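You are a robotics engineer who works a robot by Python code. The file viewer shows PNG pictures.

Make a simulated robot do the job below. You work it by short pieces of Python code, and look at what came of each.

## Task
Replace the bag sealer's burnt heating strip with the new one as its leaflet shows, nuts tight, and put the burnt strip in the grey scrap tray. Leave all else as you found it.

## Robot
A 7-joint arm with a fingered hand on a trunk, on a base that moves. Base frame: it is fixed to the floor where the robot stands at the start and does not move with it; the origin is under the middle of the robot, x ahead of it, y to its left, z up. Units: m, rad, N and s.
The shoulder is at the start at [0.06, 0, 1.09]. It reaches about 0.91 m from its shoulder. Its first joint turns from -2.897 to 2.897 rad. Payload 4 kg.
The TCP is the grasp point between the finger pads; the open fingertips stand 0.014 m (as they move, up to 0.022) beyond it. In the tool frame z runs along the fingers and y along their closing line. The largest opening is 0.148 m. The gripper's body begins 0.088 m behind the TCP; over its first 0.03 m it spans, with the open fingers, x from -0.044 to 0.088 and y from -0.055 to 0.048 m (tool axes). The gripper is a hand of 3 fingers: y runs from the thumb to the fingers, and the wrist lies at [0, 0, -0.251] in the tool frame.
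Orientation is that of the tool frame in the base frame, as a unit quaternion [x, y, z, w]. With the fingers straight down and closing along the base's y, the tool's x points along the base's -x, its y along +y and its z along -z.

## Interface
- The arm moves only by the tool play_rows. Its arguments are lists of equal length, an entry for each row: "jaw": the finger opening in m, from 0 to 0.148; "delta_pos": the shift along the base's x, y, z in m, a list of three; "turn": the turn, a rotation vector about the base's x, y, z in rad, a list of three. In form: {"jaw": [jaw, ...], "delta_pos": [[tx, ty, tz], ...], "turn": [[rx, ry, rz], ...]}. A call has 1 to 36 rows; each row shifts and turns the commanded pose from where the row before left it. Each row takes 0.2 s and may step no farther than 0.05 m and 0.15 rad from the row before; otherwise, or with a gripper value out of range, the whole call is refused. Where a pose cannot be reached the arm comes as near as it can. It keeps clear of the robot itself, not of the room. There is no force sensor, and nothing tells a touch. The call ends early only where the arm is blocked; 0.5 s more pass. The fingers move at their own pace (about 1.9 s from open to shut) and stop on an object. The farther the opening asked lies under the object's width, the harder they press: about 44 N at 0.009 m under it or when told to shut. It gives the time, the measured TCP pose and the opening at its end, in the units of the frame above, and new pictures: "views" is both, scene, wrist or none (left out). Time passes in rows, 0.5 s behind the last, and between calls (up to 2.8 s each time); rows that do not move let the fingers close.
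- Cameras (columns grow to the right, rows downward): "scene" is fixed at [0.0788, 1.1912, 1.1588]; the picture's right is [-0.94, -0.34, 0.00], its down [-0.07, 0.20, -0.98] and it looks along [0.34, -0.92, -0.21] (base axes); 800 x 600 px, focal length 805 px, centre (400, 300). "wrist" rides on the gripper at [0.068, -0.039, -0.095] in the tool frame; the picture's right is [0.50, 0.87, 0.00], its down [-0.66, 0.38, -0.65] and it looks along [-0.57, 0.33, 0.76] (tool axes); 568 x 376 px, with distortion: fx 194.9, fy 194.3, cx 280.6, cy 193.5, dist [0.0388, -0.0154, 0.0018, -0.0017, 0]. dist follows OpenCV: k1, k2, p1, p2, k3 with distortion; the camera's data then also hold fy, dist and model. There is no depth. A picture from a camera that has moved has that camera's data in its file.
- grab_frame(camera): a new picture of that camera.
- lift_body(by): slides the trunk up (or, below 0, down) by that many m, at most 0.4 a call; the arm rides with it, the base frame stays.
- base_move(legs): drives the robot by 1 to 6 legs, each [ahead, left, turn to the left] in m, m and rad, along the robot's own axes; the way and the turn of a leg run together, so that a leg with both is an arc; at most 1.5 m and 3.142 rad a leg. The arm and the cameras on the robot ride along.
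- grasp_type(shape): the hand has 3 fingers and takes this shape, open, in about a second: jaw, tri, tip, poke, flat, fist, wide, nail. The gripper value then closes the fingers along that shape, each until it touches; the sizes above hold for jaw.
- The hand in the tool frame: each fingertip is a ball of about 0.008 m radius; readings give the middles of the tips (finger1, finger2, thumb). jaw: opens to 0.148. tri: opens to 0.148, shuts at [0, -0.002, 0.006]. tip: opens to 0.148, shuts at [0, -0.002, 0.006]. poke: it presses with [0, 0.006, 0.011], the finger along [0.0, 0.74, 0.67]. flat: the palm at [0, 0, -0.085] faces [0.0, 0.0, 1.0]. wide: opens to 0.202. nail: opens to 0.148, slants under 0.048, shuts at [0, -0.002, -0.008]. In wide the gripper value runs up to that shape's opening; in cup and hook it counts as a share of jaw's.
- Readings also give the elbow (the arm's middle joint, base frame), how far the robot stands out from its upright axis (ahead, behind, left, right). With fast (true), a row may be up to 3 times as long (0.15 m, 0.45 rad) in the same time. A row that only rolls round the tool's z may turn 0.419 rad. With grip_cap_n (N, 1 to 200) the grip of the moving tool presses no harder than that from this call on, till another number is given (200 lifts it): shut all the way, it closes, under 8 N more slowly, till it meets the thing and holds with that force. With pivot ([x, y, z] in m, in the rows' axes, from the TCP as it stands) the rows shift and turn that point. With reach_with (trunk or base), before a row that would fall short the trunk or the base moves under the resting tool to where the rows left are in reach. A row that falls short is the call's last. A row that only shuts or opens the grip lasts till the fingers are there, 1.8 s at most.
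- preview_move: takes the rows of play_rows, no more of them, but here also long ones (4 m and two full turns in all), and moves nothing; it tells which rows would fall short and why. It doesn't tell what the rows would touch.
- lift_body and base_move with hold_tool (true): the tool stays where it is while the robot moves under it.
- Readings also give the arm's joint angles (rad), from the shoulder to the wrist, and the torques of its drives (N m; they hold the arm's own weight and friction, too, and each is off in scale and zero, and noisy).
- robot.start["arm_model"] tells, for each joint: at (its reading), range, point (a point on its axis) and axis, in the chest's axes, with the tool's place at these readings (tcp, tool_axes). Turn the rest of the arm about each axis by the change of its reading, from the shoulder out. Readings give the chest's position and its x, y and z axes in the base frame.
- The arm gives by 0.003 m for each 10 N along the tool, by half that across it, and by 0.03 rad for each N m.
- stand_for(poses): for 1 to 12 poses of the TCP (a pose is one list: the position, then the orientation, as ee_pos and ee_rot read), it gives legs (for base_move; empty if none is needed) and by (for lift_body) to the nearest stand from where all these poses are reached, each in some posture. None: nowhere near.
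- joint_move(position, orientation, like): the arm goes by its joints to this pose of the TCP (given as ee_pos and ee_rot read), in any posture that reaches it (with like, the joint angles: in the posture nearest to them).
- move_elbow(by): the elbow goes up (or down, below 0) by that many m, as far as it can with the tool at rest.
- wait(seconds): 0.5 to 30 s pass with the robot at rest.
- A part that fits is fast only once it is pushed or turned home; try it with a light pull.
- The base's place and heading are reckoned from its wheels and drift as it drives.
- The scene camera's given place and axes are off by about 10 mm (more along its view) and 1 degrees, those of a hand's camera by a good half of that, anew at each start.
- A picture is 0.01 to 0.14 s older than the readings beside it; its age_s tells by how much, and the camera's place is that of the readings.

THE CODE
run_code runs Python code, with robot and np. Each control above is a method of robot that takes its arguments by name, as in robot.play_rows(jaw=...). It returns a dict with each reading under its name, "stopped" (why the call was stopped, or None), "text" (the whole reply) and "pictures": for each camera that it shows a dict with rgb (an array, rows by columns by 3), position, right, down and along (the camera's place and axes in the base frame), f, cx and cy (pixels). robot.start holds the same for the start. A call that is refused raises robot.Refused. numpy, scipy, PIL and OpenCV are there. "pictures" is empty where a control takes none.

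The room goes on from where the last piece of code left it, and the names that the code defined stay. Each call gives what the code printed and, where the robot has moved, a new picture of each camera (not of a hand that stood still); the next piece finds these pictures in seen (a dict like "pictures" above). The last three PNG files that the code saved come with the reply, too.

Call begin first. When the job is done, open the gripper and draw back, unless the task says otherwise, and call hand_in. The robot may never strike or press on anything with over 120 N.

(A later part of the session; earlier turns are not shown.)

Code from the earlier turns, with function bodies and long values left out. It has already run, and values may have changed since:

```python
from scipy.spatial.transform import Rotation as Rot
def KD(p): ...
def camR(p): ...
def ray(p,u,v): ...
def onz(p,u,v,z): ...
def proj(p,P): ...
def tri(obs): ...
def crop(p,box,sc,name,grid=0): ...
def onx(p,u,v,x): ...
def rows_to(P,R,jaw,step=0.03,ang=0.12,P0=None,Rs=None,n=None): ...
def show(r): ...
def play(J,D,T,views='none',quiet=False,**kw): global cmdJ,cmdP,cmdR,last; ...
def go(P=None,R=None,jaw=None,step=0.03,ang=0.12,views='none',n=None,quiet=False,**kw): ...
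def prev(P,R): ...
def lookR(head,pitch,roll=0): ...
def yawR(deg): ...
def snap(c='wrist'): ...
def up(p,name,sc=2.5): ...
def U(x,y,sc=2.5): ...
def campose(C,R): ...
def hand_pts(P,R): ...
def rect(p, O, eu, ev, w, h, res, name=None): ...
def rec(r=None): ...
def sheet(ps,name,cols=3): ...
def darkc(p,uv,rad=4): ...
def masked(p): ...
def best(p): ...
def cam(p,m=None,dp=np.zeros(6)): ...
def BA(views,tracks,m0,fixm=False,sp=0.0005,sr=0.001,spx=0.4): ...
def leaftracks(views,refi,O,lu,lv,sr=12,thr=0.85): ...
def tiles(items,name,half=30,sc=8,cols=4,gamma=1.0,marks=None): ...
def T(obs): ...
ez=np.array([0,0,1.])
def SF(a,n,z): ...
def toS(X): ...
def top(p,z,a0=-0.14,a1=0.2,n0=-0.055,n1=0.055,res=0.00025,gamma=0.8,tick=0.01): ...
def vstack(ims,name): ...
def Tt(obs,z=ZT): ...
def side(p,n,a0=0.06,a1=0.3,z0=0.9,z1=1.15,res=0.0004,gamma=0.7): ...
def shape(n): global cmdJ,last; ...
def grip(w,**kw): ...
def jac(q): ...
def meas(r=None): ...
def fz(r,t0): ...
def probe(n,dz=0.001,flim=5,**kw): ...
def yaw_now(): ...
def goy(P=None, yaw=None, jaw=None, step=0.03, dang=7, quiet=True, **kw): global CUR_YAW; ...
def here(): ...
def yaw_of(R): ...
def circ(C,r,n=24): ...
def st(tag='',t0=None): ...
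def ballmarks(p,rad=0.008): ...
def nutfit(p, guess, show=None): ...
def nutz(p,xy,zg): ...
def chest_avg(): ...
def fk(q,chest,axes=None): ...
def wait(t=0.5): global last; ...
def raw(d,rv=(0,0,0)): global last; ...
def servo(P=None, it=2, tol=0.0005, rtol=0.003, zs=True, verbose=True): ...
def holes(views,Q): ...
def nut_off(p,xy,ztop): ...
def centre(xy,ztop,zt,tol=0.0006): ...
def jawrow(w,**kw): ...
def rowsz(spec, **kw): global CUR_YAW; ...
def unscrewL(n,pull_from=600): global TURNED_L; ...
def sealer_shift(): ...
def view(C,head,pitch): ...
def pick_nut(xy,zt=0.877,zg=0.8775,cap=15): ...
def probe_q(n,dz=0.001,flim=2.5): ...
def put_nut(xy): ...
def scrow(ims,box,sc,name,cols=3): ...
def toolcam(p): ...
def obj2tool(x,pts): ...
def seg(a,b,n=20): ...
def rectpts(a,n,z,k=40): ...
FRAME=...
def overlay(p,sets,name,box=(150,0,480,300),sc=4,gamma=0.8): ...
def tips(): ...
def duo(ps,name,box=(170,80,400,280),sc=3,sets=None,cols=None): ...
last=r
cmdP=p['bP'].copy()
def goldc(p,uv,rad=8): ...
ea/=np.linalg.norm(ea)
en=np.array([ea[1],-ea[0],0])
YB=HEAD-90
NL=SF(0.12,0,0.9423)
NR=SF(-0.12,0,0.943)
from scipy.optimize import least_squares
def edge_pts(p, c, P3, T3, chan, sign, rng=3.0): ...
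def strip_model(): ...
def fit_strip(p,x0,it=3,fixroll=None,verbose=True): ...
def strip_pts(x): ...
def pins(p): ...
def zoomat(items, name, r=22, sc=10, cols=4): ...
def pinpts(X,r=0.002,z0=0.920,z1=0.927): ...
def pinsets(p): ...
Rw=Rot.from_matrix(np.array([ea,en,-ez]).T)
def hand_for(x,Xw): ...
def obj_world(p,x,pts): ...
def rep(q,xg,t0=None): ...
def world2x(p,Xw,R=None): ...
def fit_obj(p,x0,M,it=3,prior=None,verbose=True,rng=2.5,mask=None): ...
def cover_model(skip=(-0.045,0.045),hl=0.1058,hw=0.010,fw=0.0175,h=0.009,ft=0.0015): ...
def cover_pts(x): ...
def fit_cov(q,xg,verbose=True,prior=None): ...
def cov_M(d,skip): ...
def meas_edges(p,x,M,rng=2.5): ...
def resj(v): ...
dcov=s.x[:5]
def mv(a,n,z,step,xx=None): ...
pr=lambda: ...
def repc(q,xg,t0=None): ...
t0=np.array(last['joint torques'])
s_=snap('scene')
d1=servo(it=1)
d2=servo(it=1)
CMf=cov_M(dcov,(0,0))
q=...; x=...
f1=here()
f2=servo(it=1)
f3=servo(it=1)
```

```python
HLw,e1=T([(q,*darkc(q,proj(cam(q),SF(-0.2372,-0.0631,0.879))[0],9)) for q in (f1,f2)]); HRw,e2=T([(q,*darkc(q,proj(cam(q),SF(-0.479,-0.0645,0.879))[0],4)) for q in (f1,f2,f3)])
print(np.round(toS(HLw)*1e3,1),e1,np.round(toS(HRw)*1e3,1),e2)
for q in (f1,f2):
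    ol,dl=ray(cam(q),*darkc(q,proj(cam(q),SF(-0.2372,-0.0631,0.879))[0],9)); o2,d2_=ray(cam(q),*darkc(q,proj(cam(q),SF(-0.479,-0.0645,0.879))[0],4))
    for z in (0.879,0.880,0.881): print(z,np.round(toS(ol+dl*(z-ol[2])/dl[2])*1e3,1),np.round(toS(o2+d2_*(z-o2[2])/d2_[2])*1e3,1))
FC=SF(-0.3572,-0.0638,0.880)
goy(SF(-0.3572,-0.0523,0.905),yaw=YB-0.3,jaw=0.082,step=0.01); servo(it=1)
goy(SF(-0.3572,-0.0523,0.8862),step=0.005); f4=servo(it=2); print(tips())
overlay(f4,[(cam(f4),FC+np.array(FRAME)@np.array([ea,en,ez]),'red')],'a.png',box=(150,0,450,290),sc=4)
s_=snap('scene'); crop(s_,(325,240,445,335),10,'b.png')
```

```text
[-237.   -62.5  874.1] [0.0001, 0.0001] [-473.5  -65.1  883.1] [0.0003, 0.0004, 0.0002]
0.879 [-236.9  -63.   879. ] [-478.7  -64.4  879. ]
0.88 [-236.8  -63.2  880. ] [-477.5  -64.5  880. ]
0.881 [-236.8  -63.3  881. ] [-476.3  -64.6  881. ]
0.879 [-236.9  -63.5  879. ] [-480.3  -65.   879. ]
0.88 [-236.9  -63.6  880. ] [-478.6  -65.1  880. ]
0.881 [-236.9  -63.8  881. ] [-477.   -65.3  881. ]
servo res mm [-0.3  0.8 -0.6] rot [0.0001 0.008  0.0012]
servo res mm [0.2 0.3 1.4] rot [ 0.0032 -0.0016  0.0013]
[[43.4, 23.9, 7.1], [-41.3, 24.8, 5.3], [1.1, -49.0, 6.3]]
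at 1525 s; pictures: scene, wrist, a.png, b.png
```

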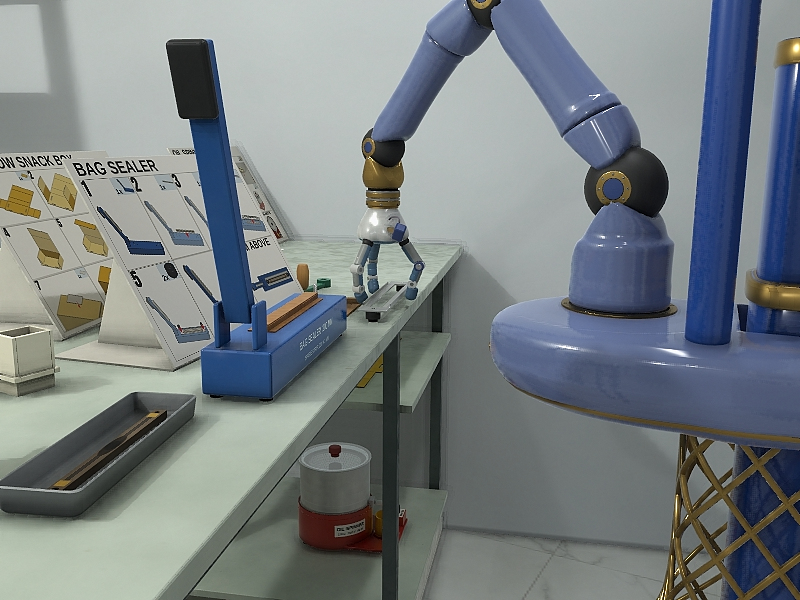

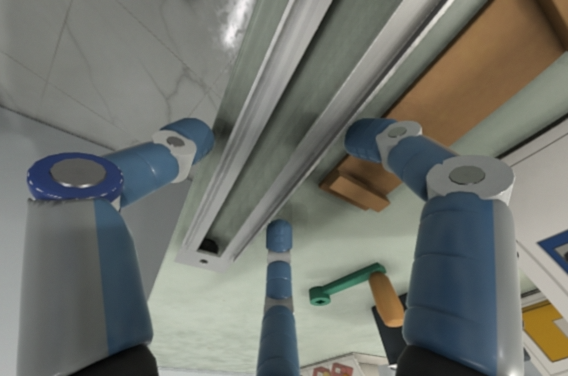

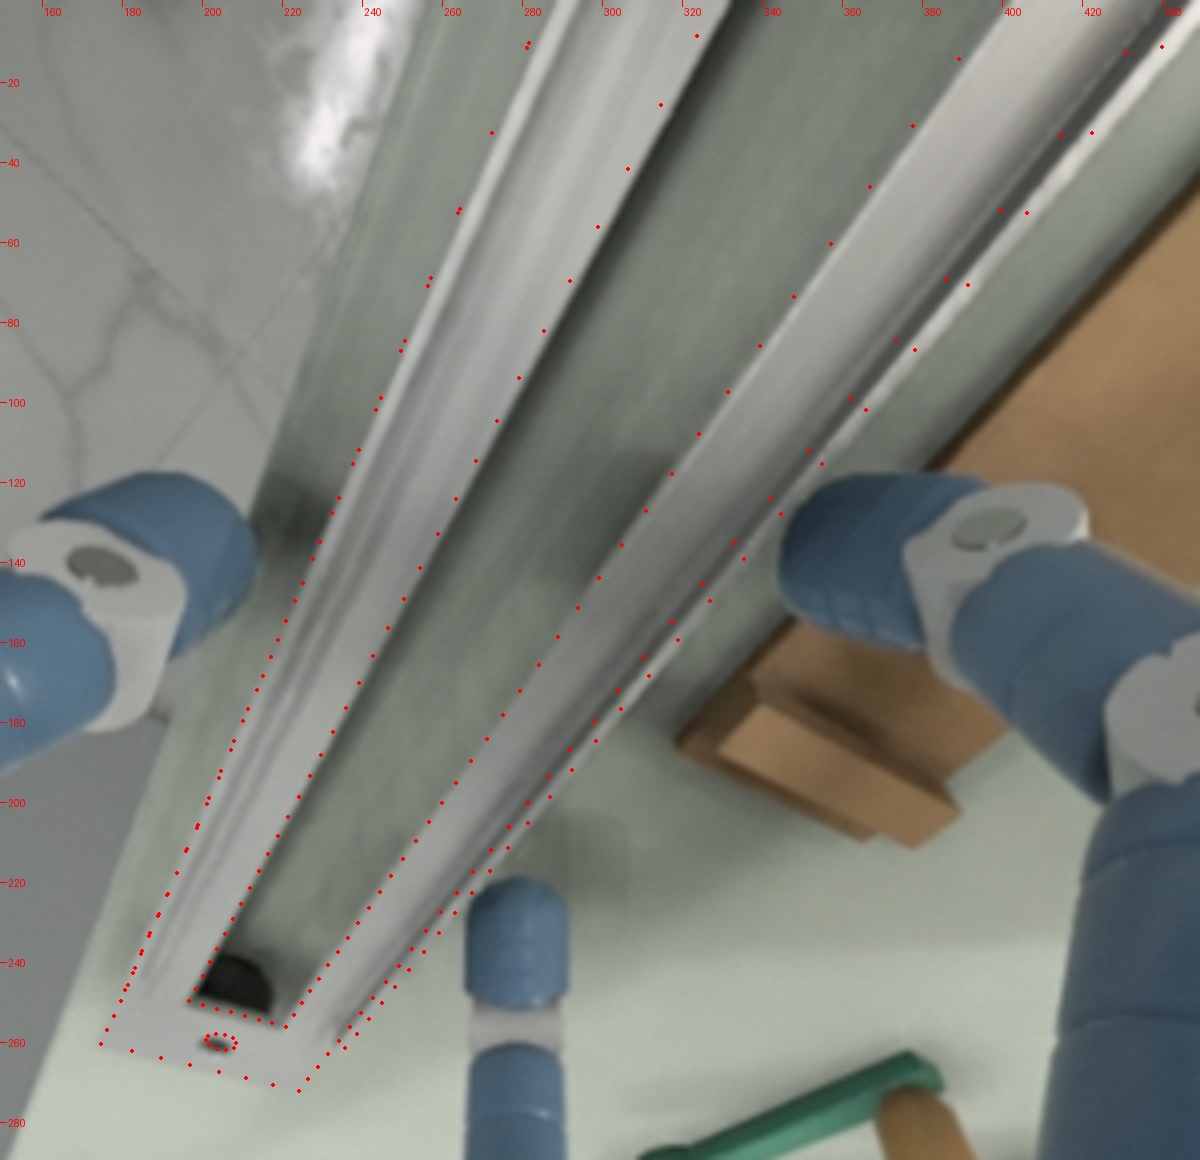

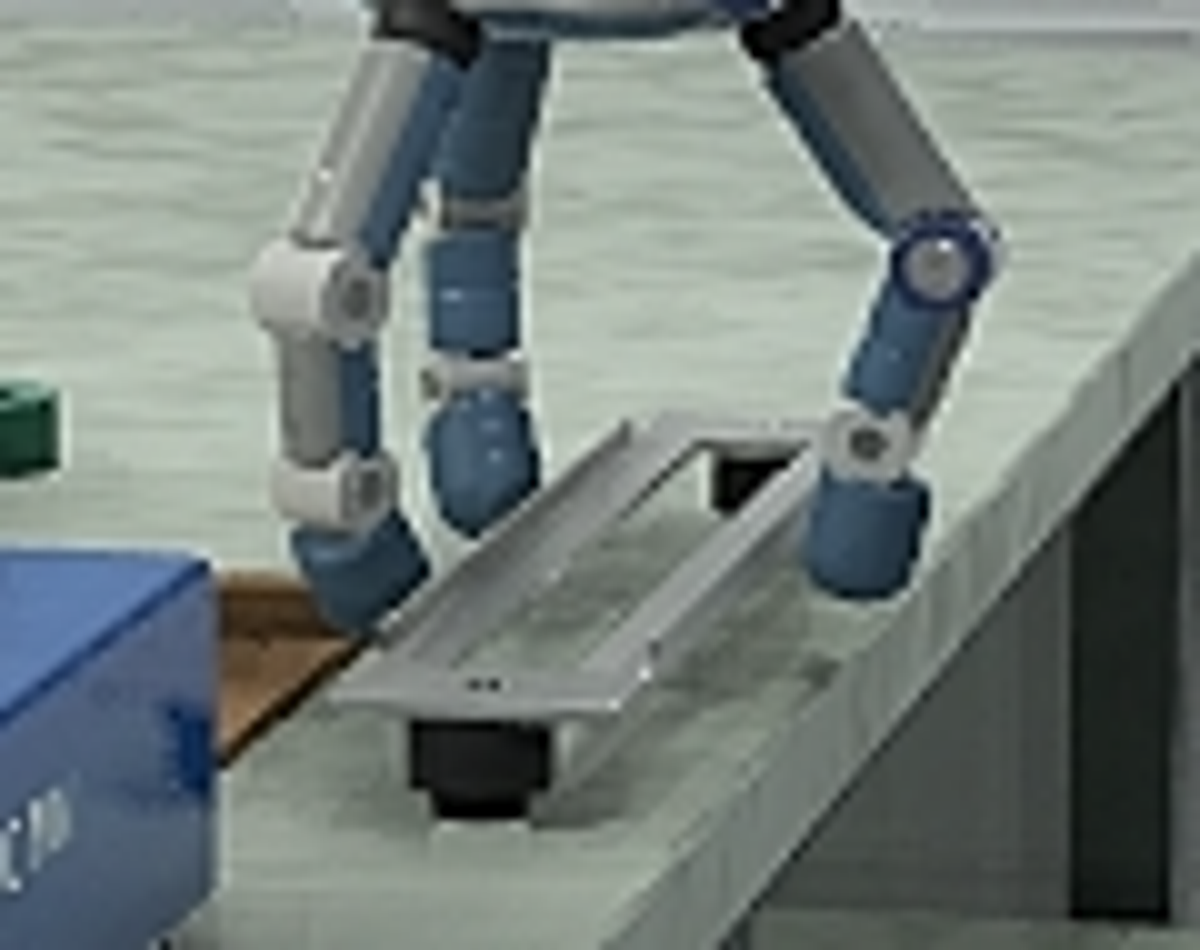

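```python
def frame_M():
    M=[]
    for x in np.arange(-0.092,0.095,0.004):
        M.append(((x,-0.0107,0),(1,0,0),(0,1,0),'B',-1,'wnear')); M.append(((x,0.0107,0),(1,0,0),(0,-1,0),'B',-1,'wfar'))
        if x>0.05 or x<-0.06: M.append(((x,0.024,0.004),(1,0,0),(0,1,0),'GM',1,'lfar'))
        if abs(x)>0.025: M.append(((x,-0.024,0.004),(1,0,0),(0,-1,0),'GM',1,'lnear'))
    for y in np.arange(-0.02,0.0201,0.004): M.append(((-0.134,y,0),(0,1,0),(-1,0,0),'GM',1,'endR'))
    for y in np.arange(-0.008,0.0081,0.002): M.append(((-0.1064,y,0),(0,1,0),(1,0,0),'B',-1,'wend'))
    return M
FM=frame_M()
def fit_fr(p,x0,it=3,prior=None,verbose=True,rng=3.0,M=None,hole=True):
    M=FM if M is None else M
    c=toolcam(p); rgb=p['rgb'].astype('f4'); ch={'R':rgb[...,0],'B':rgb[...,2],'GM':(rgb[...,1]-(rgb[...,0]+rgb[...,2])/2)*5}; x=np.array(x0,float)
    for k in range(it):
        obs=[]; Rm=Rot.from_rotvec(x[3:])
        for (X,t,n,cn,sg,tag) in M:
            o=edge_pts(p,c,[obj2tool(x,[X])[0]],[(Rm.apply(t),Rm.apply(n))],ch[cn],sg,rng)[0]
            if o: obs.append((X,o[0],o[1],tag))
        Xs=np.array([o[0] for o in obs]); U=np.array([o[1] for o in obs]); N=np.array([o[2] for o in obs])
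        def res(y):
            r=((proj(c,obj2tool(y,Xs))-U)*N).sum(1)
            return r if prior is None else np.r_[r,(y-prior[0])*prior[1]]
        s=least_squares(res,x,loss='soft_l1',f_scale=0.3,x_scale=[.001]*3+[.01]*3); x=s.x
    r=res(x)[:len(obs)]; tags=np.array([o[3] for o in obs])
    if verbose: print('x mm',np.round(x[:3]*1e3,2),'deg',np.round(np.degrees(x[3:]),2),'n',len(obs),'rms %.2f'%r.std(),{str(t):(int((tags==t).sum()),round(float(r[tags==t].mean()),2),round(float(r[tags==t].std()),2)) for t in sorted(set(tags))})
    return x
Rfr=Rot.from_euler('z',-0.36,degrees=True)*Rw
FC=SF(-0.3569,-0.0641,0.8803)
print(np.round(toS(FC+Rfr.apply([0.12,0,0]))*1e3,1))
raw([0,0,-0.001]); f5=here()
for q in (f3,f4,f5):
    x0=world2x(q,FC,Rfr); print('ref',np.round(x0[:3]*1e3,2),np.round(np.degrees(x0[3:]),2)); xf=fit_fr(q,x0)
xref0,xref=x0,xf
grip(0.054,grip_cap_n=14); f6=here(); x=fit_fr(f6,xf); st()
goy(cmdP+ez*0.005,step=0.0025); f7=here(); x=fit_fr(f7,x); st()
wait(2); f7=here(); x=fit_fr(f7,x); print(tips())
s_=snap('scene'); crop(s_,(325,240,445,335),10,'b.png')
```

```text
[-236.9  -63.3  880.3]
ref [  0.16 -12.63  43.8 ] [0.23 0.26 0.64]
x mm [  1.93 -12.26  42.91] deg [0.34 0.02 0.74] n 154 rms 0.36 {'endR': (11, -0.15, 0.41), 'lfar': (19, -0.0, 0.43), 'lnear': (27, -0.15, 0.36), 'wend': (9, -0.54, 0.93), 'wfar': (46, -0.07, 0.17), 'wnear': (42, -0.11, 0.09)}
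ref [  0.03 -12.11   7.31] [ 0.12 -0.16  0.13]
x mm [  1.49 -11.86   5.96] deg [ 0.21 -0.17  0.23] n 153 rms 0.59 {'endR': (11, -0.43, 0.44), 'lfar': (19, -0.51, 0.67), 'lnear': (27, -0.03, 0.38), 'wend': (9, -1.39, 1.17), 'wfar': (45, -0.38, 0.46), 'wnear': (42, -0.14, 0.15)}
ref [ -0.19 -11.2    7.12] [ 0.09 -0.16  0.14]
x mm [  1.36 -10.92   6.07] deg [-0.6  -0.29  0.26] n 153 rms 0.56 {'endR': (11, -0.41, 0.35), 'lfar': (19, -0.49, 0.55), 'lnear': (27, -0.08, 0.34), 'wend': (9, -1.47, 1.15), 'wfar': (45, -0.41, 0.48), 'wnear': (42, -0.18, 0.15)}
grip 0.054 -> 0.0579 [[0.0242, 0.0174, 0.0034], [-0.0241, 0.0174, 0.0033], [0.0, -0.0409, 0.006]]
x mm [  4.03 -12.43   5.48] deg [-0.67 -0.55  0.27] n 151 rms 0.58 {'endR': (11, -0.62, 0.42), 'lfar': (19, -0.42, 1.0), 'lnear': (26, -0.09, 0.49), 'wend': (9, -1.12, 0.77), 'wfar': (45, -0.35, 0.42), 'wnear': (41, -0.16, 0.16)}
 yaw -79.7/-79.6 S [-356.8  -52.6  887.4] d [-0.4  0.3  1.2] w 0.0581 tau [-0.02, -14.93, -0.51, -3.98, -0.03, 0.28, 0.02]  tr [29.8, 30.5, 40.9] tz [3.4, 4.5, 6.0]
x mm [  1.02 -11.49   6.22] deg [-2.56 -0.38  0.25] n 153 rms 0.52 {'endR': (11, -0.43, 0.43), 'lfar': (19, -0.6, 0.43), 'lnear': (27, 0.01, 0.33), 'wend': (9, -1.23, 0.97), 'wfar': (45, -0.43, 0.43), 'wnear': (42, -0.09, 0.12)}
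 yaw -79.7/-79.6 S [-354.7  -52.9  890.3] d [-1.1  2.3 -0.9] w 0.0562 tau [-0.1, -16.07, -0.42, -4.84, 0.01, 0.07, 0.0]  tr [28.4, 27.8, 41.1] tz [5.0, 3.2, 5.9]
x mm [  1.1  -10.95   6.01] deg [-1.27 -0.28  0.23] n 153 rms 0.56 {'endR': (11, -0.36, 0.33), 'lfar': (19, -0.5, 0.46), 'lnear': (27, 0.02, 0.37), 'wend': (9, -1.52, 1.06), 'wfar': (45, -0.43, 0.47), 'wnear': (42, -0.11, 0.12)}
[[22.0, 19.2, 4.1], [-22.0, 18.9, 4.1], [0.9, -39.9, 5.5]]
at 1532 s; pictures: scene, wrist, b.png
```

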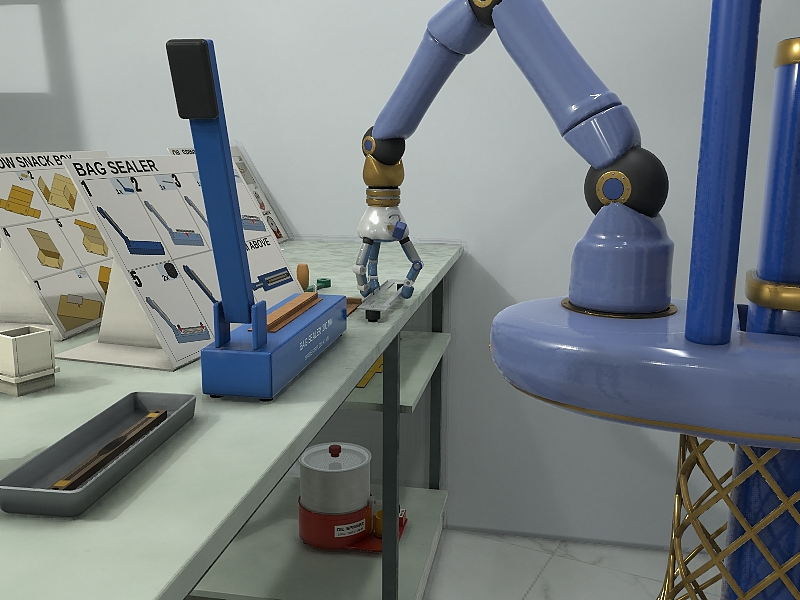

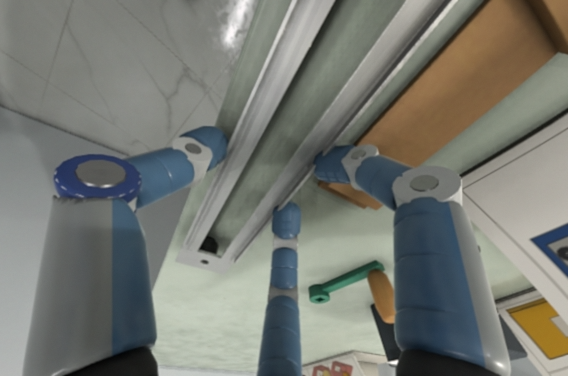

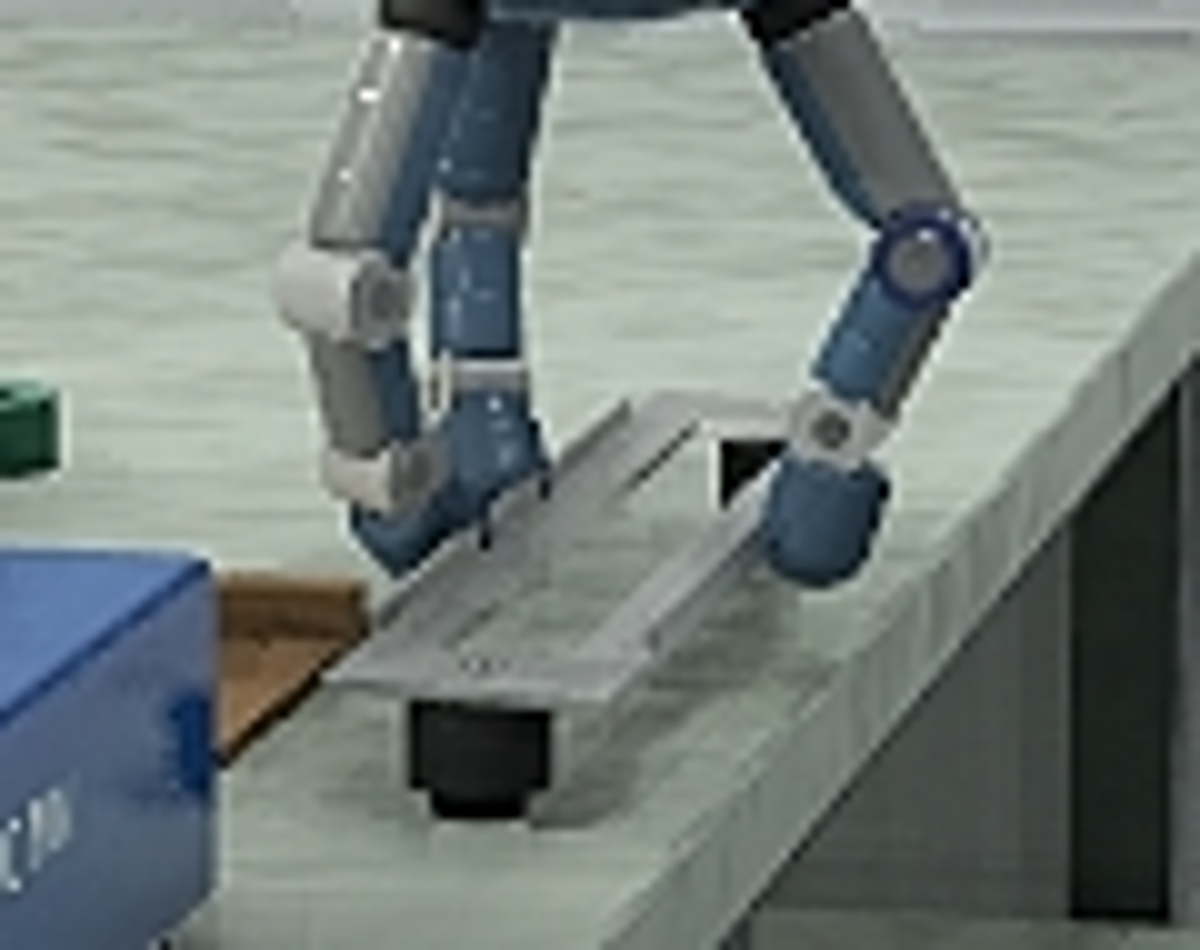

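```python
bias=xref-xref0
goy(cmdP+ez*0.008,step=0.004); wait(3); q=here(); x=fit_fr(q,x); print(tips())
assert abs(x[2]-0.006)<0.0015 and abs(x[3])<0.1
goy(SF(-0.335,-0.052,0.915),step=0.008); goy(SF(-0.325,-0.02,0.968),step=0.01); q=here(); print(tips())
goy(SF(-0.356,-0.052,0.968),step=0.01); q=here(); x=fit_fr(q,x); xF=x-bias; print(np.round(xF[:3]*1e3,2),np.round(np.degrees(xF[3:]),2),tips()); fheld=q
```

```text
x mm [  2.25 -10.61   5.92] deg [-1.02 -0.42  0.07] n 145 rms 0.65 {'endR': (11, -0.36, 0.54), 'lfar': (16, -0.04, 1.12), 'lnear': (27, 0.02, 0.3), 'wend': (9, -1.08, 1.3), 'wfar': (40, -0.16, 0.46), 'wnear': (42, -0.01, 0.15)}
[[22.0, 19.2, 4.1], [-22.0, 18.9, 4.1], [0.9, -39.9, 5.5]]
[[22.0, 19.2, 4.1], [-22.0, 18.9, 4.1], [0.9, -39.9, 5.5]]
x mm [  1.09 -10.54   5.85] deg [-0.72 -0.39  0.03] n 107 rms 0.41 {'endR': (11, 0.04, 0.33), 'lfar': (9, 0.54, 0.56), 'lnear': (27, 0.05, 0.41), 'wend': (9, 0.05, 0.05), 'wfar': (33, 0.25, 0.25), 'wnear': (18, 0.56, 0.42)}
[ -0.46 -10.82   6.89] [-0.03 -0.27 -0.09] [[22.0, 19.2, 4.1], [-22.0, 18.9, 4.1], [0.9, -39.9, 5.5]]
at 1541 s; pictures: scene, wrist
```

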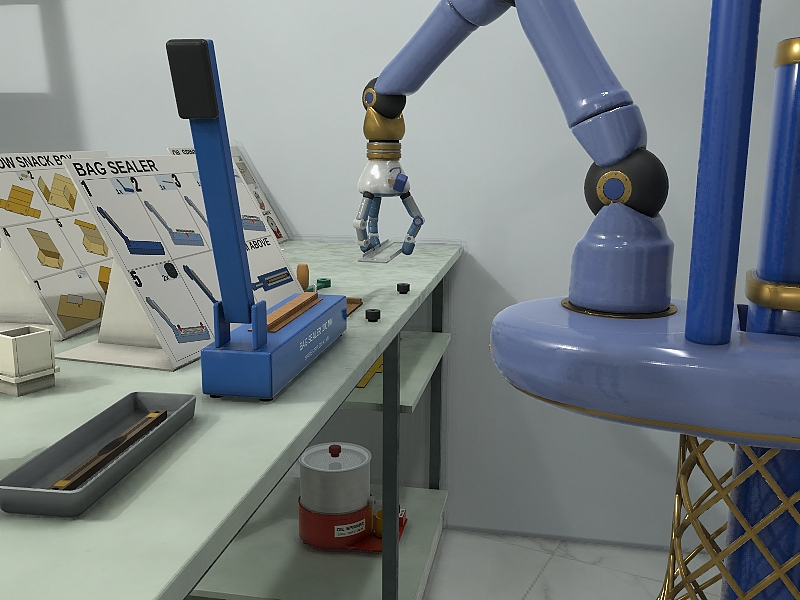

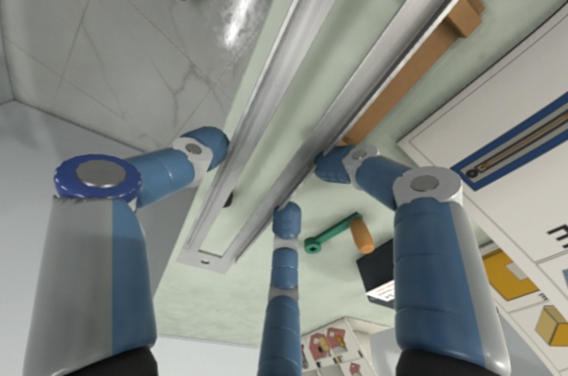

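```python
xh=np.array([-0.0003,-0.0109,0.007,0,np.radians(-0.2),np.radians(-0.03)])
mv(-0.30,0.0,0.961,0.015); mv(0.0003,0.0003,0.961,0.018); mv(0.0003,0.0003,0.947,0.005); q=servo(it=3); print(tips())
def frW(q): return np.round(toS(obj_world(q,xh,[(0.12,0,0),(-0.12,0,0)]))*1e3,1).tolist()
print(frW(q))
def frsets(q): return [(toolcam(q),obj2tool(xh,FRAME),'red')]+pinsets(q)[1:]+[(cam(q),cover_pts(np.zeros(6))@np.array([ea,en,-ez])+SF(0.0006,0.0008,0.9303),'yellow')]
overlay(q,frsets(q),'a.png',box=(160,0,460,290),sc=4)
zoomat([(q,proj(cam(q),[*NR[:2],0.94])[0],frsets(q)[1:2])],'c.png',r=30,sc=14)
s_=snap('scene'); crop(s_,(235,250,355,345),10,'b.png')
```

```text
servo res mm [ 0.   1.5 -0.1] rot [-0.001  -0.0038 -0.0021]
[[20.0, 18.8, 4.1], [-20.7, 18.7, 4.1], [0.0, -39.5, 5.8]]
[[121.8, 0.9, 946.6], [-118.2, 0.4, 947.0]]
at 1552 s; pictures: scene, wrist, a.png, c.png, b.png
```

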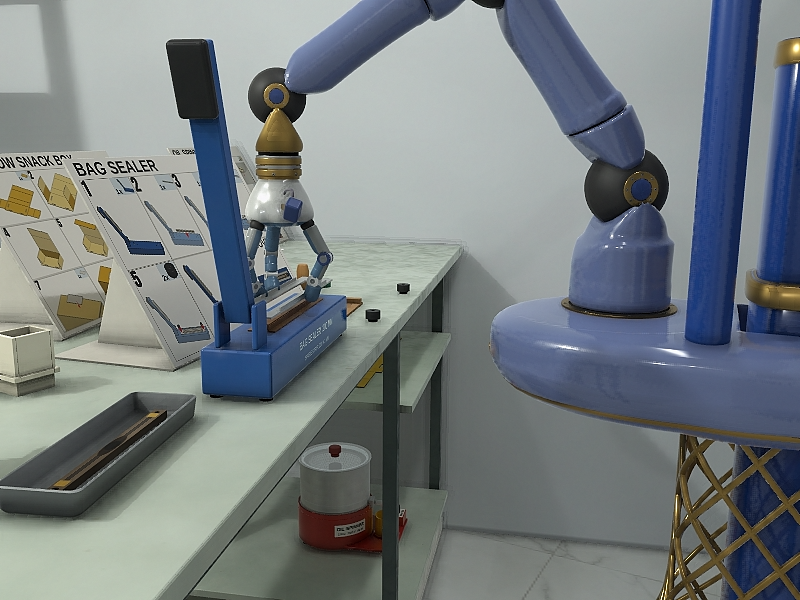

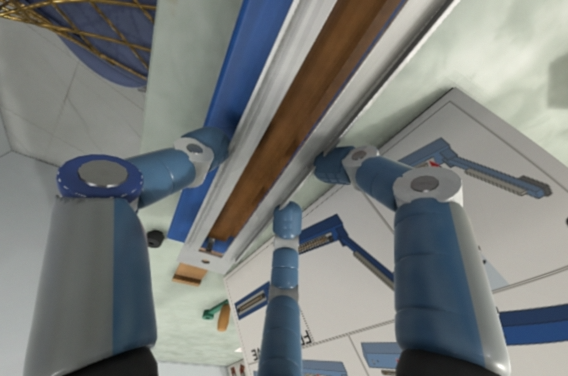

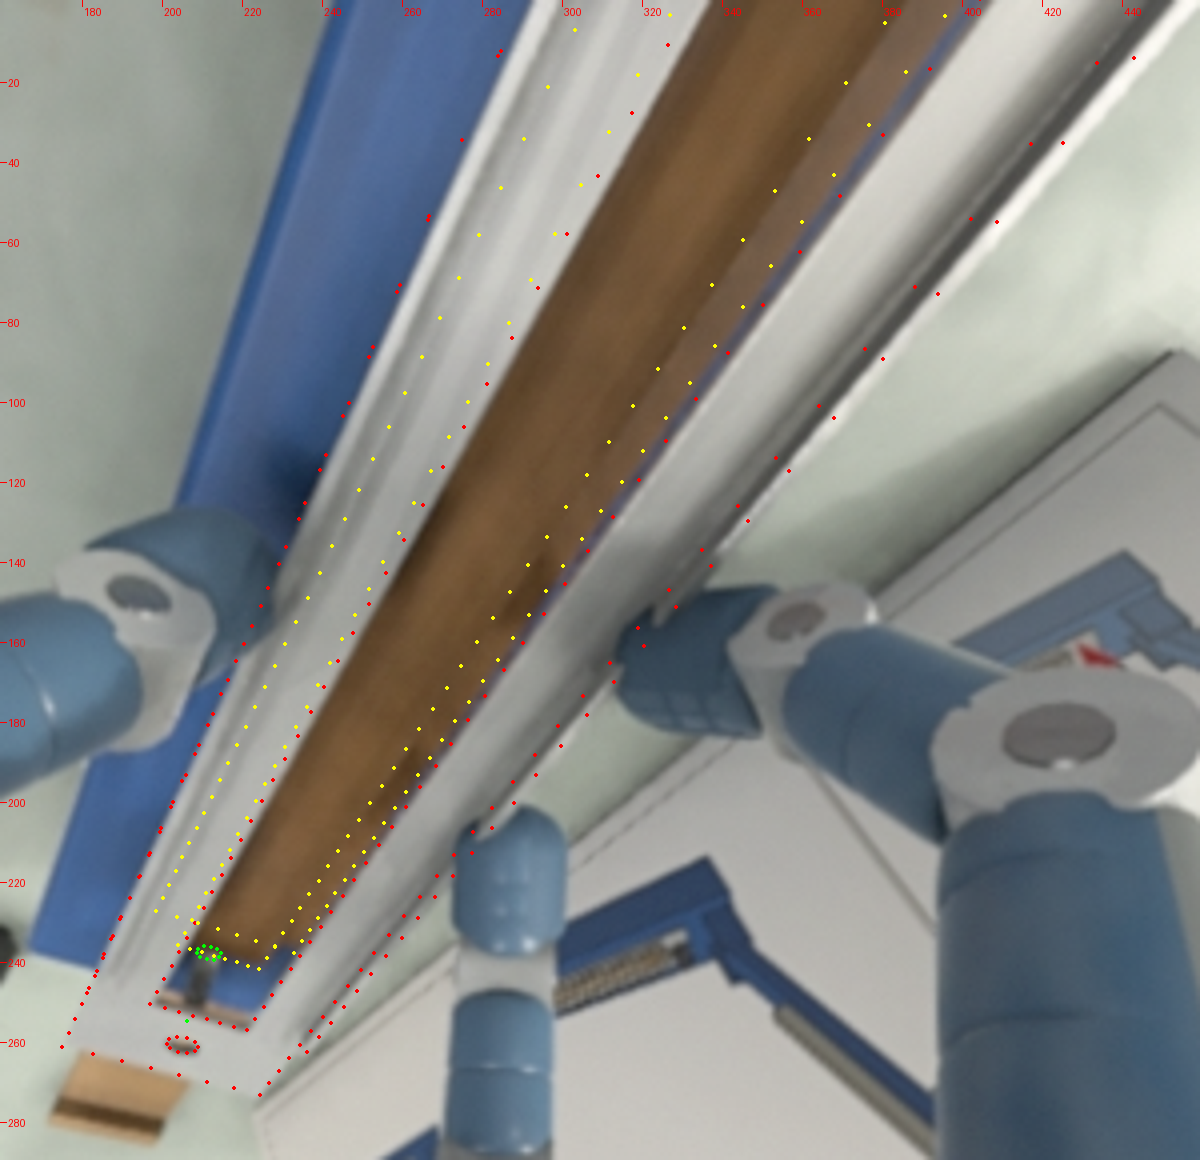

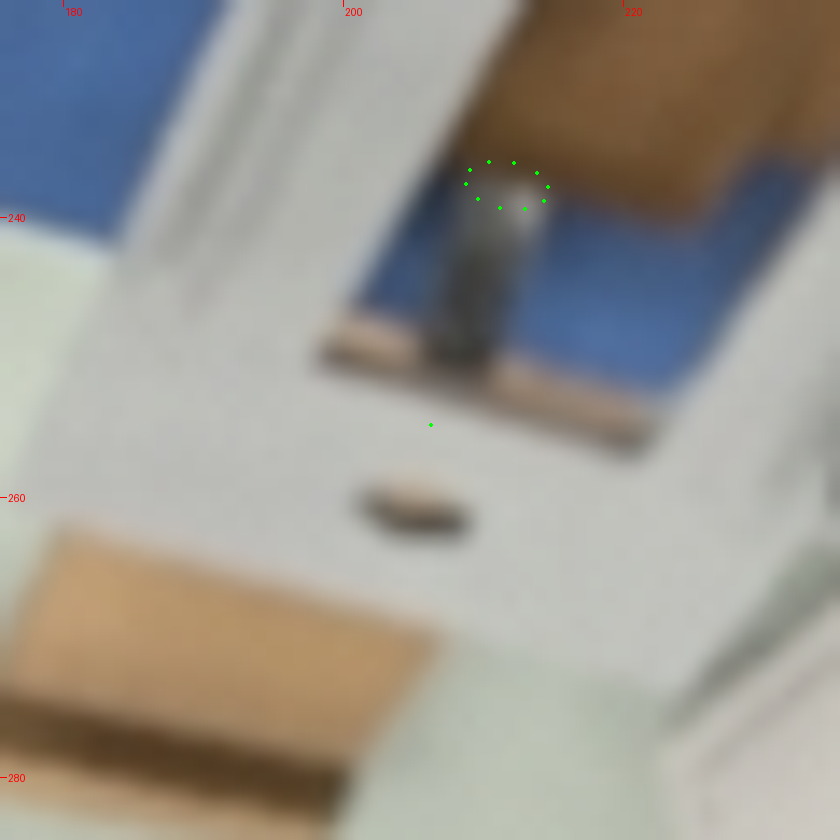

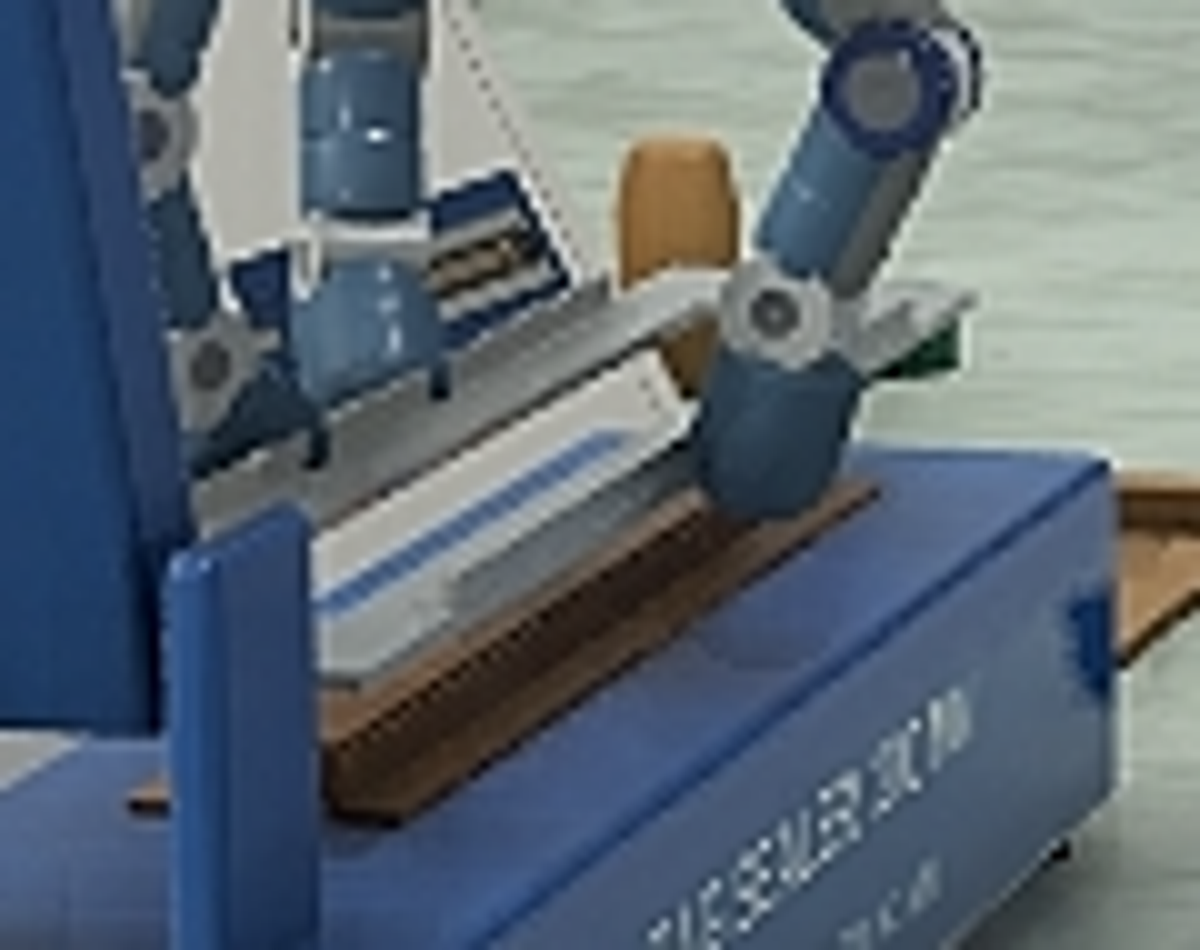

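```python
FM2=[(X,t,n,'R',sg,tag) for (X,t,n,cn,sg,tag) in FM if tag in('wnear','wfar')]
PRW=np.array([1e5,0,1e4,1e3,300,0])
xb=fit_fr(f5,xref0,M=FM2,prior=(xref0,PRW)); bias2=xb-xref0
def repf(q,t0=None):
    x=fit_fr(q,xh,M=FM2,prior=(xh,PRW),verbose=False)-bias2
    W=toS(obj_world(q,x,[(0.12,0,-0.002),(-0.12,0,-0.002)]))*1e3
    print('tcpz %.1f'%(q['bP'][2]*1e3),'x',np.round(x[:3]*1e3,1),np.round(np.degrees(x[3:]),2),'holes',np.round(W,1).tolist(),'hole px',np.round(darkc(q,proj(toolcam(q),obj2tool(xh,[(-0.12,0,0)]))[0],4),1),'' if t0 is None else 'Fz %.1f'%fz(last,t0),tips())
    return x,W
repf(fheld); x,W=repf(q); t0=np.array(last['joint torques'])
tgt=np.array([0.2,0.2])
for i in range(10):
    e=(tgt-W.mean(0)[:2])/1000; dpsi=np.arctan2(W[0,1]-W[1,1],240)
    go(cmdP-ez*0.001,quiet=True) 
    if W[:,2].min()>939.5 and (np.linalg.norm(e)>0.0004 or abs(dpsi)>0.002): raw(0.6*(ea*e[0]+en*e[1]),(0,0,0.6*dpsi))
    q=here(); x,W=repf(q,t0)
    if fz(last,t0)>2.5: break
zoomat([(q,proj(cam(q),[*NR[:2],0.94])[0],frsets(q)[1:2])],'c.png',r=30,sc=14)
s_=snap('scene'); crop(s_,(235,250,355,345),10,'b.png')
```

```text
x mm [ -0.19 -10.69   7.11] deg [ 0.09 -0.12  0.19] n 89 rms 0.35 {'wfar': (46, -0.08, 0.47), 'wnear': (43, 0.01, 0.12)}
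tcpz 968.3 x [ -0.3 -10.7   7. ] [-0.   -0.15 -0.27] holes [[-237.0, -64.1, 959.3], [-477.0, -64.1, 959.3]] hole px [204.8 262.2]  [[20.0, 18.8, 4.1], [-20.7, 18.7, 4.1], [0.0, -39.5, 5.8]]
tcpz 953.9 x [ -0.3 -10.7   7. ] [-0.   -0.14  0.16] holes [[121.8, 1.5, 944.8], [-118.2, 0.2, 944.9]] hole px [205.3 261.6]  [[20.0, 18.8, 4.1], [-20.7, 18.7, 4.1], [0.0, -39.5, 5.8]]
tcpz 952.8 x [ -0.3 -10.6   7. ] [-0.   -0.07  0.28] holes [[120.2, 0.2, 943.9], [-119.8, -1.5, 943.6]] hole px [204.9 262. ] Fz 0.2 [[22.5, 19.1, 3.2], [-20.8, 19.7, 2.3], [0.0, -39.5, 5.8]]
tcpz 951.4 x [ -0.3 -10.7   7. ] [-0.   -0.1   0.17] holes [[120.8, -0.9, 942.5], [-119.2, -0.3, 942.4]] hole px [205. 262.] Fz 0.3 [[21.2, 19.0, 3.2], [-20.7, 19.5, 3.2], [0.0, -39.5, 5.8]]
tcpz 951.3 x [ -0.3 -10.7   7. ] [ 0.   -0.23  0.07] holes [[119.5, -0.9, 941.9], [-120.5, 0.0, 942.6]] hole px [204.7 262.9] Fz 0.8 [[21.9, 19.2, 4.3], [-22.2, 19.1, 4.1], [0.0, -39.5, 5.8]]
tcpz 950.1 x [ -0.3 -10.7   7. ] [ 0.   -0.22 -0.08] holes [[120.3, 0.5, 940.8], [-119.7, 2.3, 941.2]] hole px [205.5 262.3] Fz 0.1 [[21.9, 19.2, 4.3], [-22.2, 19.1, 4.1], [0.0, -39.5, 5.8]]
tcpz 947.9 x [ -0.3 -10.8   7. ] [ 0.   -0.23 -0.15] holes [[119.7, 0.0, 938.7], [-120.3, 0.2, 939.0]] hole px [205.4 262.8] Fz 0.1 [[21.9, 19.2, 4.3], [-22.2, 19.1, 4.1], [0.0, -39.5, 5.8]]
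tcpz 947.9 x [ -0.3 -10.8   7. ] [ 0.   -0.21 -0.11] holes [[119.7, 0.4, 938.8], [-120.3, 0.5, 939.0]] hole px [206.1 262.5] Fz 0.2 [[21.9, 19.2, 4.3], [-22.2, 19.1, 4.1], [0.0, -39.5, 5.8]]
tcpz 946.3 x [ -0.3 -10.8   7. ] [ 0.   -0.19 -0.07] holes [[120.2, 0.1, 937.1], [-119.8, 0.2, 937.3]] hole px [207.8 262.5] Fz 0.3 [[21.9, 19.2, 4.3], [-22.2, 19.1, 4.1], [0.0, -39.5, 5.8]]
tcpz 944.9 x [ -0.3 -10.8   7. ] [-0.   -0.2  -0.05] holes [[120.2, 0.4, 935.8], [-119.8, 0.4, 936.0]] hole px [208.4 262.2] Fz -0.4 [[21.9, 19.2, 4.3], [-22.2, 19.1, 4.1], [0.0, -39.5, 5.8]]
tcpz 943.9 x [ -0.3 -10.8   7. ] [-0.   -0.2  -0.05] holes [[120.2, 0.7, 934.6], [-119.8, 0.6, 935.1]] hole px [208.4 262.5] Fz -0.1 [[21.9, 19.2, 4.3], [-22.2, 19.1, 4.1], [0.0, -39.5, 5.8]]
tcpz 943.4 x [ -0.3 -11.2   7. ] [-0.   -0.21 -0.09] holes [[119.8, 0.1, 934.2], [-120.2, 0.1, 934.6]] hole px [208.  262.4] Fz -1.6 [[21.9, 19.2, 4.3], [-22.2, 19.1, 4.1], [0.0, -39.5, 5.8]]
at 1565 s; pictures: scene, wrist, c.png, b.png
```

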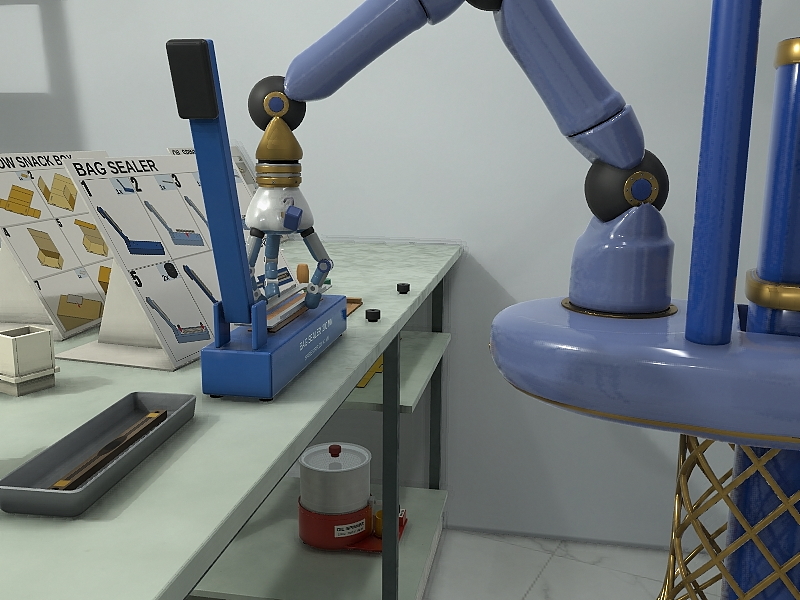

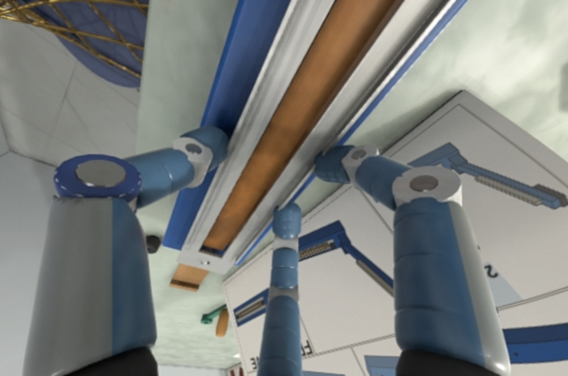

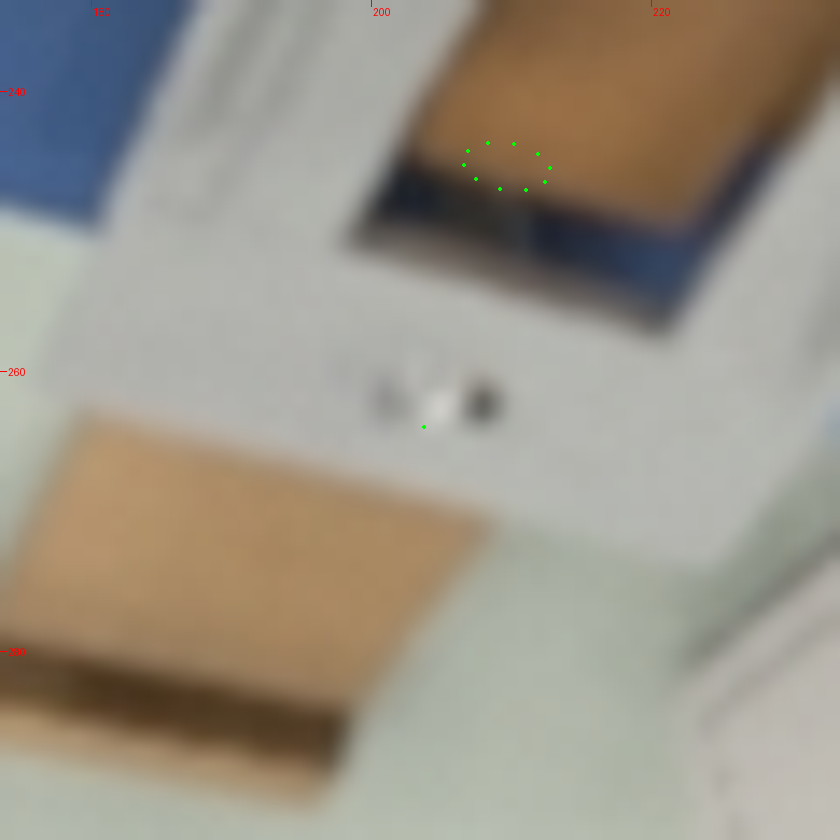

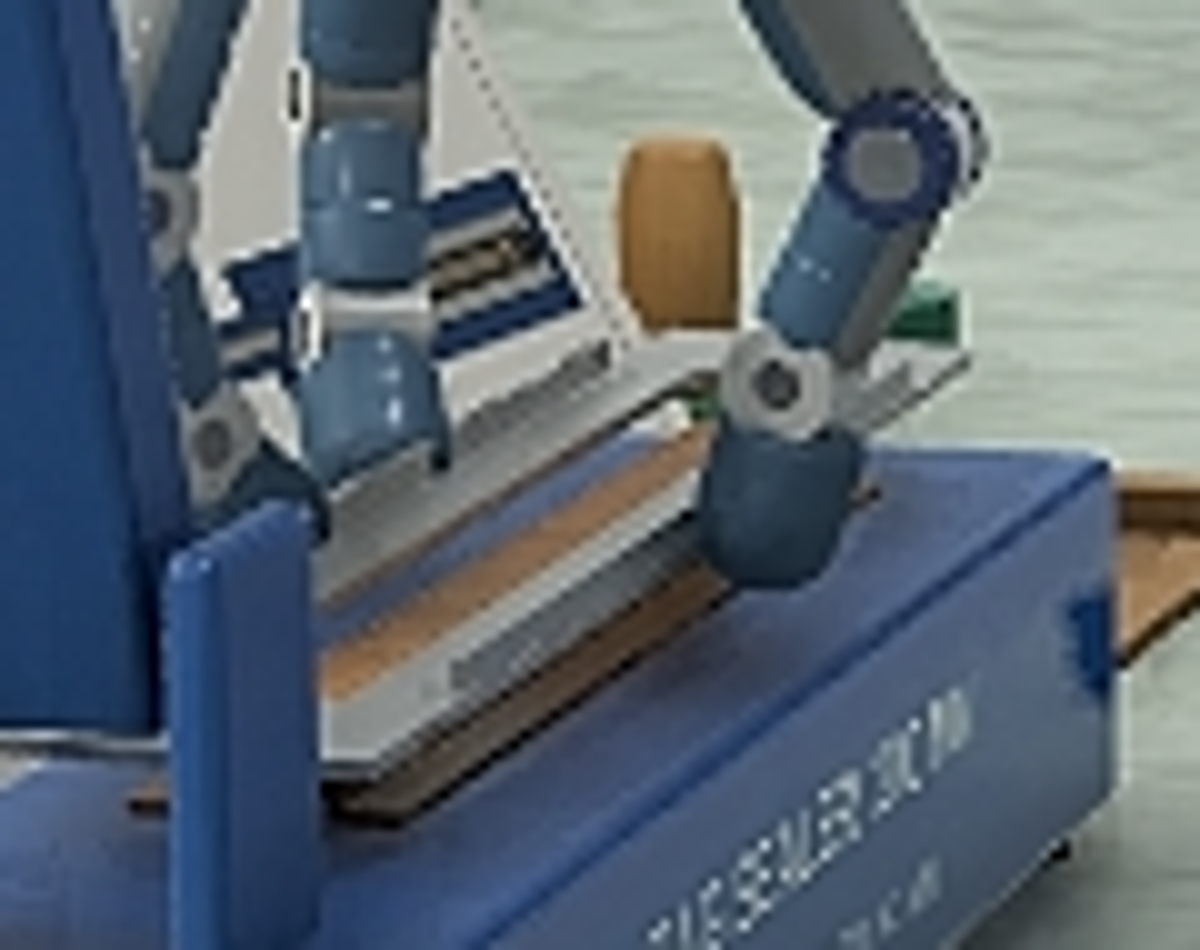

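```python
for i in range(12):
    go(cmdP-ez*0.001,quiet=True); q=here(); x,W=repf(q,t0)
    if fz(last,t0)>2.5: break
overlay(q,frsets(q)[:1],'a.png',box=(160,0,460,290),sc=4)
s_=snap('scene'); crop(s_,(235,250,355,345),10,'b.png')
```

```text
tcpz 941.0 x [ -0.3 -11.1   7. ] [-0.   -0.23 -0.06] holes [[120.0, 0.5, 931.7], [-120.0, 0.5, 932.2]] hole px [208.2 262.5] Fz 0.1 [[22.5, 19.8, 2.4], [-21.3, 18.4, 3.3], [0.0, -39.5, 5.8]]
tcpz 941.3 x [ -0.3 -11.1   7. ] [-0.   -0.21  0.02] holes [[120.2, 0.3, 932.0], [-119.8, 0.2, 932.5]] hole px [208.3 261.8] Fz -0.4 [[21.7, 19.4, 3.1], [-22.4, 19.7, 4.1], [0.0, -39.5, 5.8]]
tcpz 940.1 x [ -0.3 -11.2   7. ] [-0.   -0.24 -0.03] holes [[120.3, 0.1, 930.8], [-119.7, -0.0, 931.4]] hole px [208.1 262. ] Fz 0.4 [[22.2, 18.6, 4.2], [-22.4, 19.7, 4.1], [0.0, -39.5, 5.8]]
tcpz 939.2 x [ -0.3 -11.2   7. ] [-0.   -0.24  0.01] holes [[120.1, 0.3, 929.9], [-119.9, 0.0, 930.4]] hole px [208.1 261.4] Fz -0.3 [[22.2, 18.6, 4.2], [-22.4, 19.7, 4.1], [0.0, -39.5, 5.8]]
tcpz 938.8 x [ -0.3 -11.3   6.9] [-0.   -0.23 -0.05] holes [[119.9, 0.7, 929.7], [-120.1, 0.7, 930.0]] hole px [208.  261.7] Fz -0.4 [[20.9, 18.1, 4.0], [-21.1, 19.0, 3.9], [0.0, -39.5, 5.8]]
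tcpz 937.3 x [ -0.3 -11.4   6.4] [-0.   -0.22  0.05] holes [[119.5, -0.2, 928.8], [-120.5, -0.6, 929.1]] hole px [208.4 260.5] Fz 0.2 [[22.1, 19.4, 3.2], [-21.6, 19.1, 3.6], [0.0, -39.5, 5.8]]
tcpz 935.7 x [ -0.3 -11.5   6. ] [-0.   -0.18  0.06] holes [[119.2, 0.1, 927.6], [-120.8, -0.6, 927.8]] hole px [208.4 260.6] Fz -0.3 [[22.1, 19.4, 3.2], [-21.6, 19.1, 3.6], [0.0, -39.5, 5.8]]
tcpz 935.1 x [ -0.3 -11.4   7. ] [-0.  -0.2  0. ] holes [[119.3, -0.1, 925.9], [-120.7, -0.6, 926.3]] hole px [208.4 261.1] Fz 0.1 [[22.1, 19.4, 3.2], [-21.6, 19.1, 3.6], [0.0, -39.5, 5.8]]
tcpz 935.1 x [ -0.3 -11.3   7. ] [-0.   -0.19  0.03] holes [[119.9, 0.9, 926.0], [-120.1, 0.4, 926.3]] hole px [208.2 261.4] Fz 1.8 [[22.1, 19.4, 4.4], [-21.8, 18.6, 3.9], [0.0, -39.5, 5.8]]
tcpz 934.9 x [ -0.3 -11.2   7. ] [-0.   -0.19  0.07] holes [[119.9, 0.7, 925.8], [-120.1, -0.2, 926.2]] hole px [208.3 261.7] Fz 3.5 [[22.1, 19.4, 4.4], [-21.1, 19.3, 4.9], [0.0, -39.5, 5.8]]
at 1577 s; pictures: scene, wrist, a.png, b.png
```

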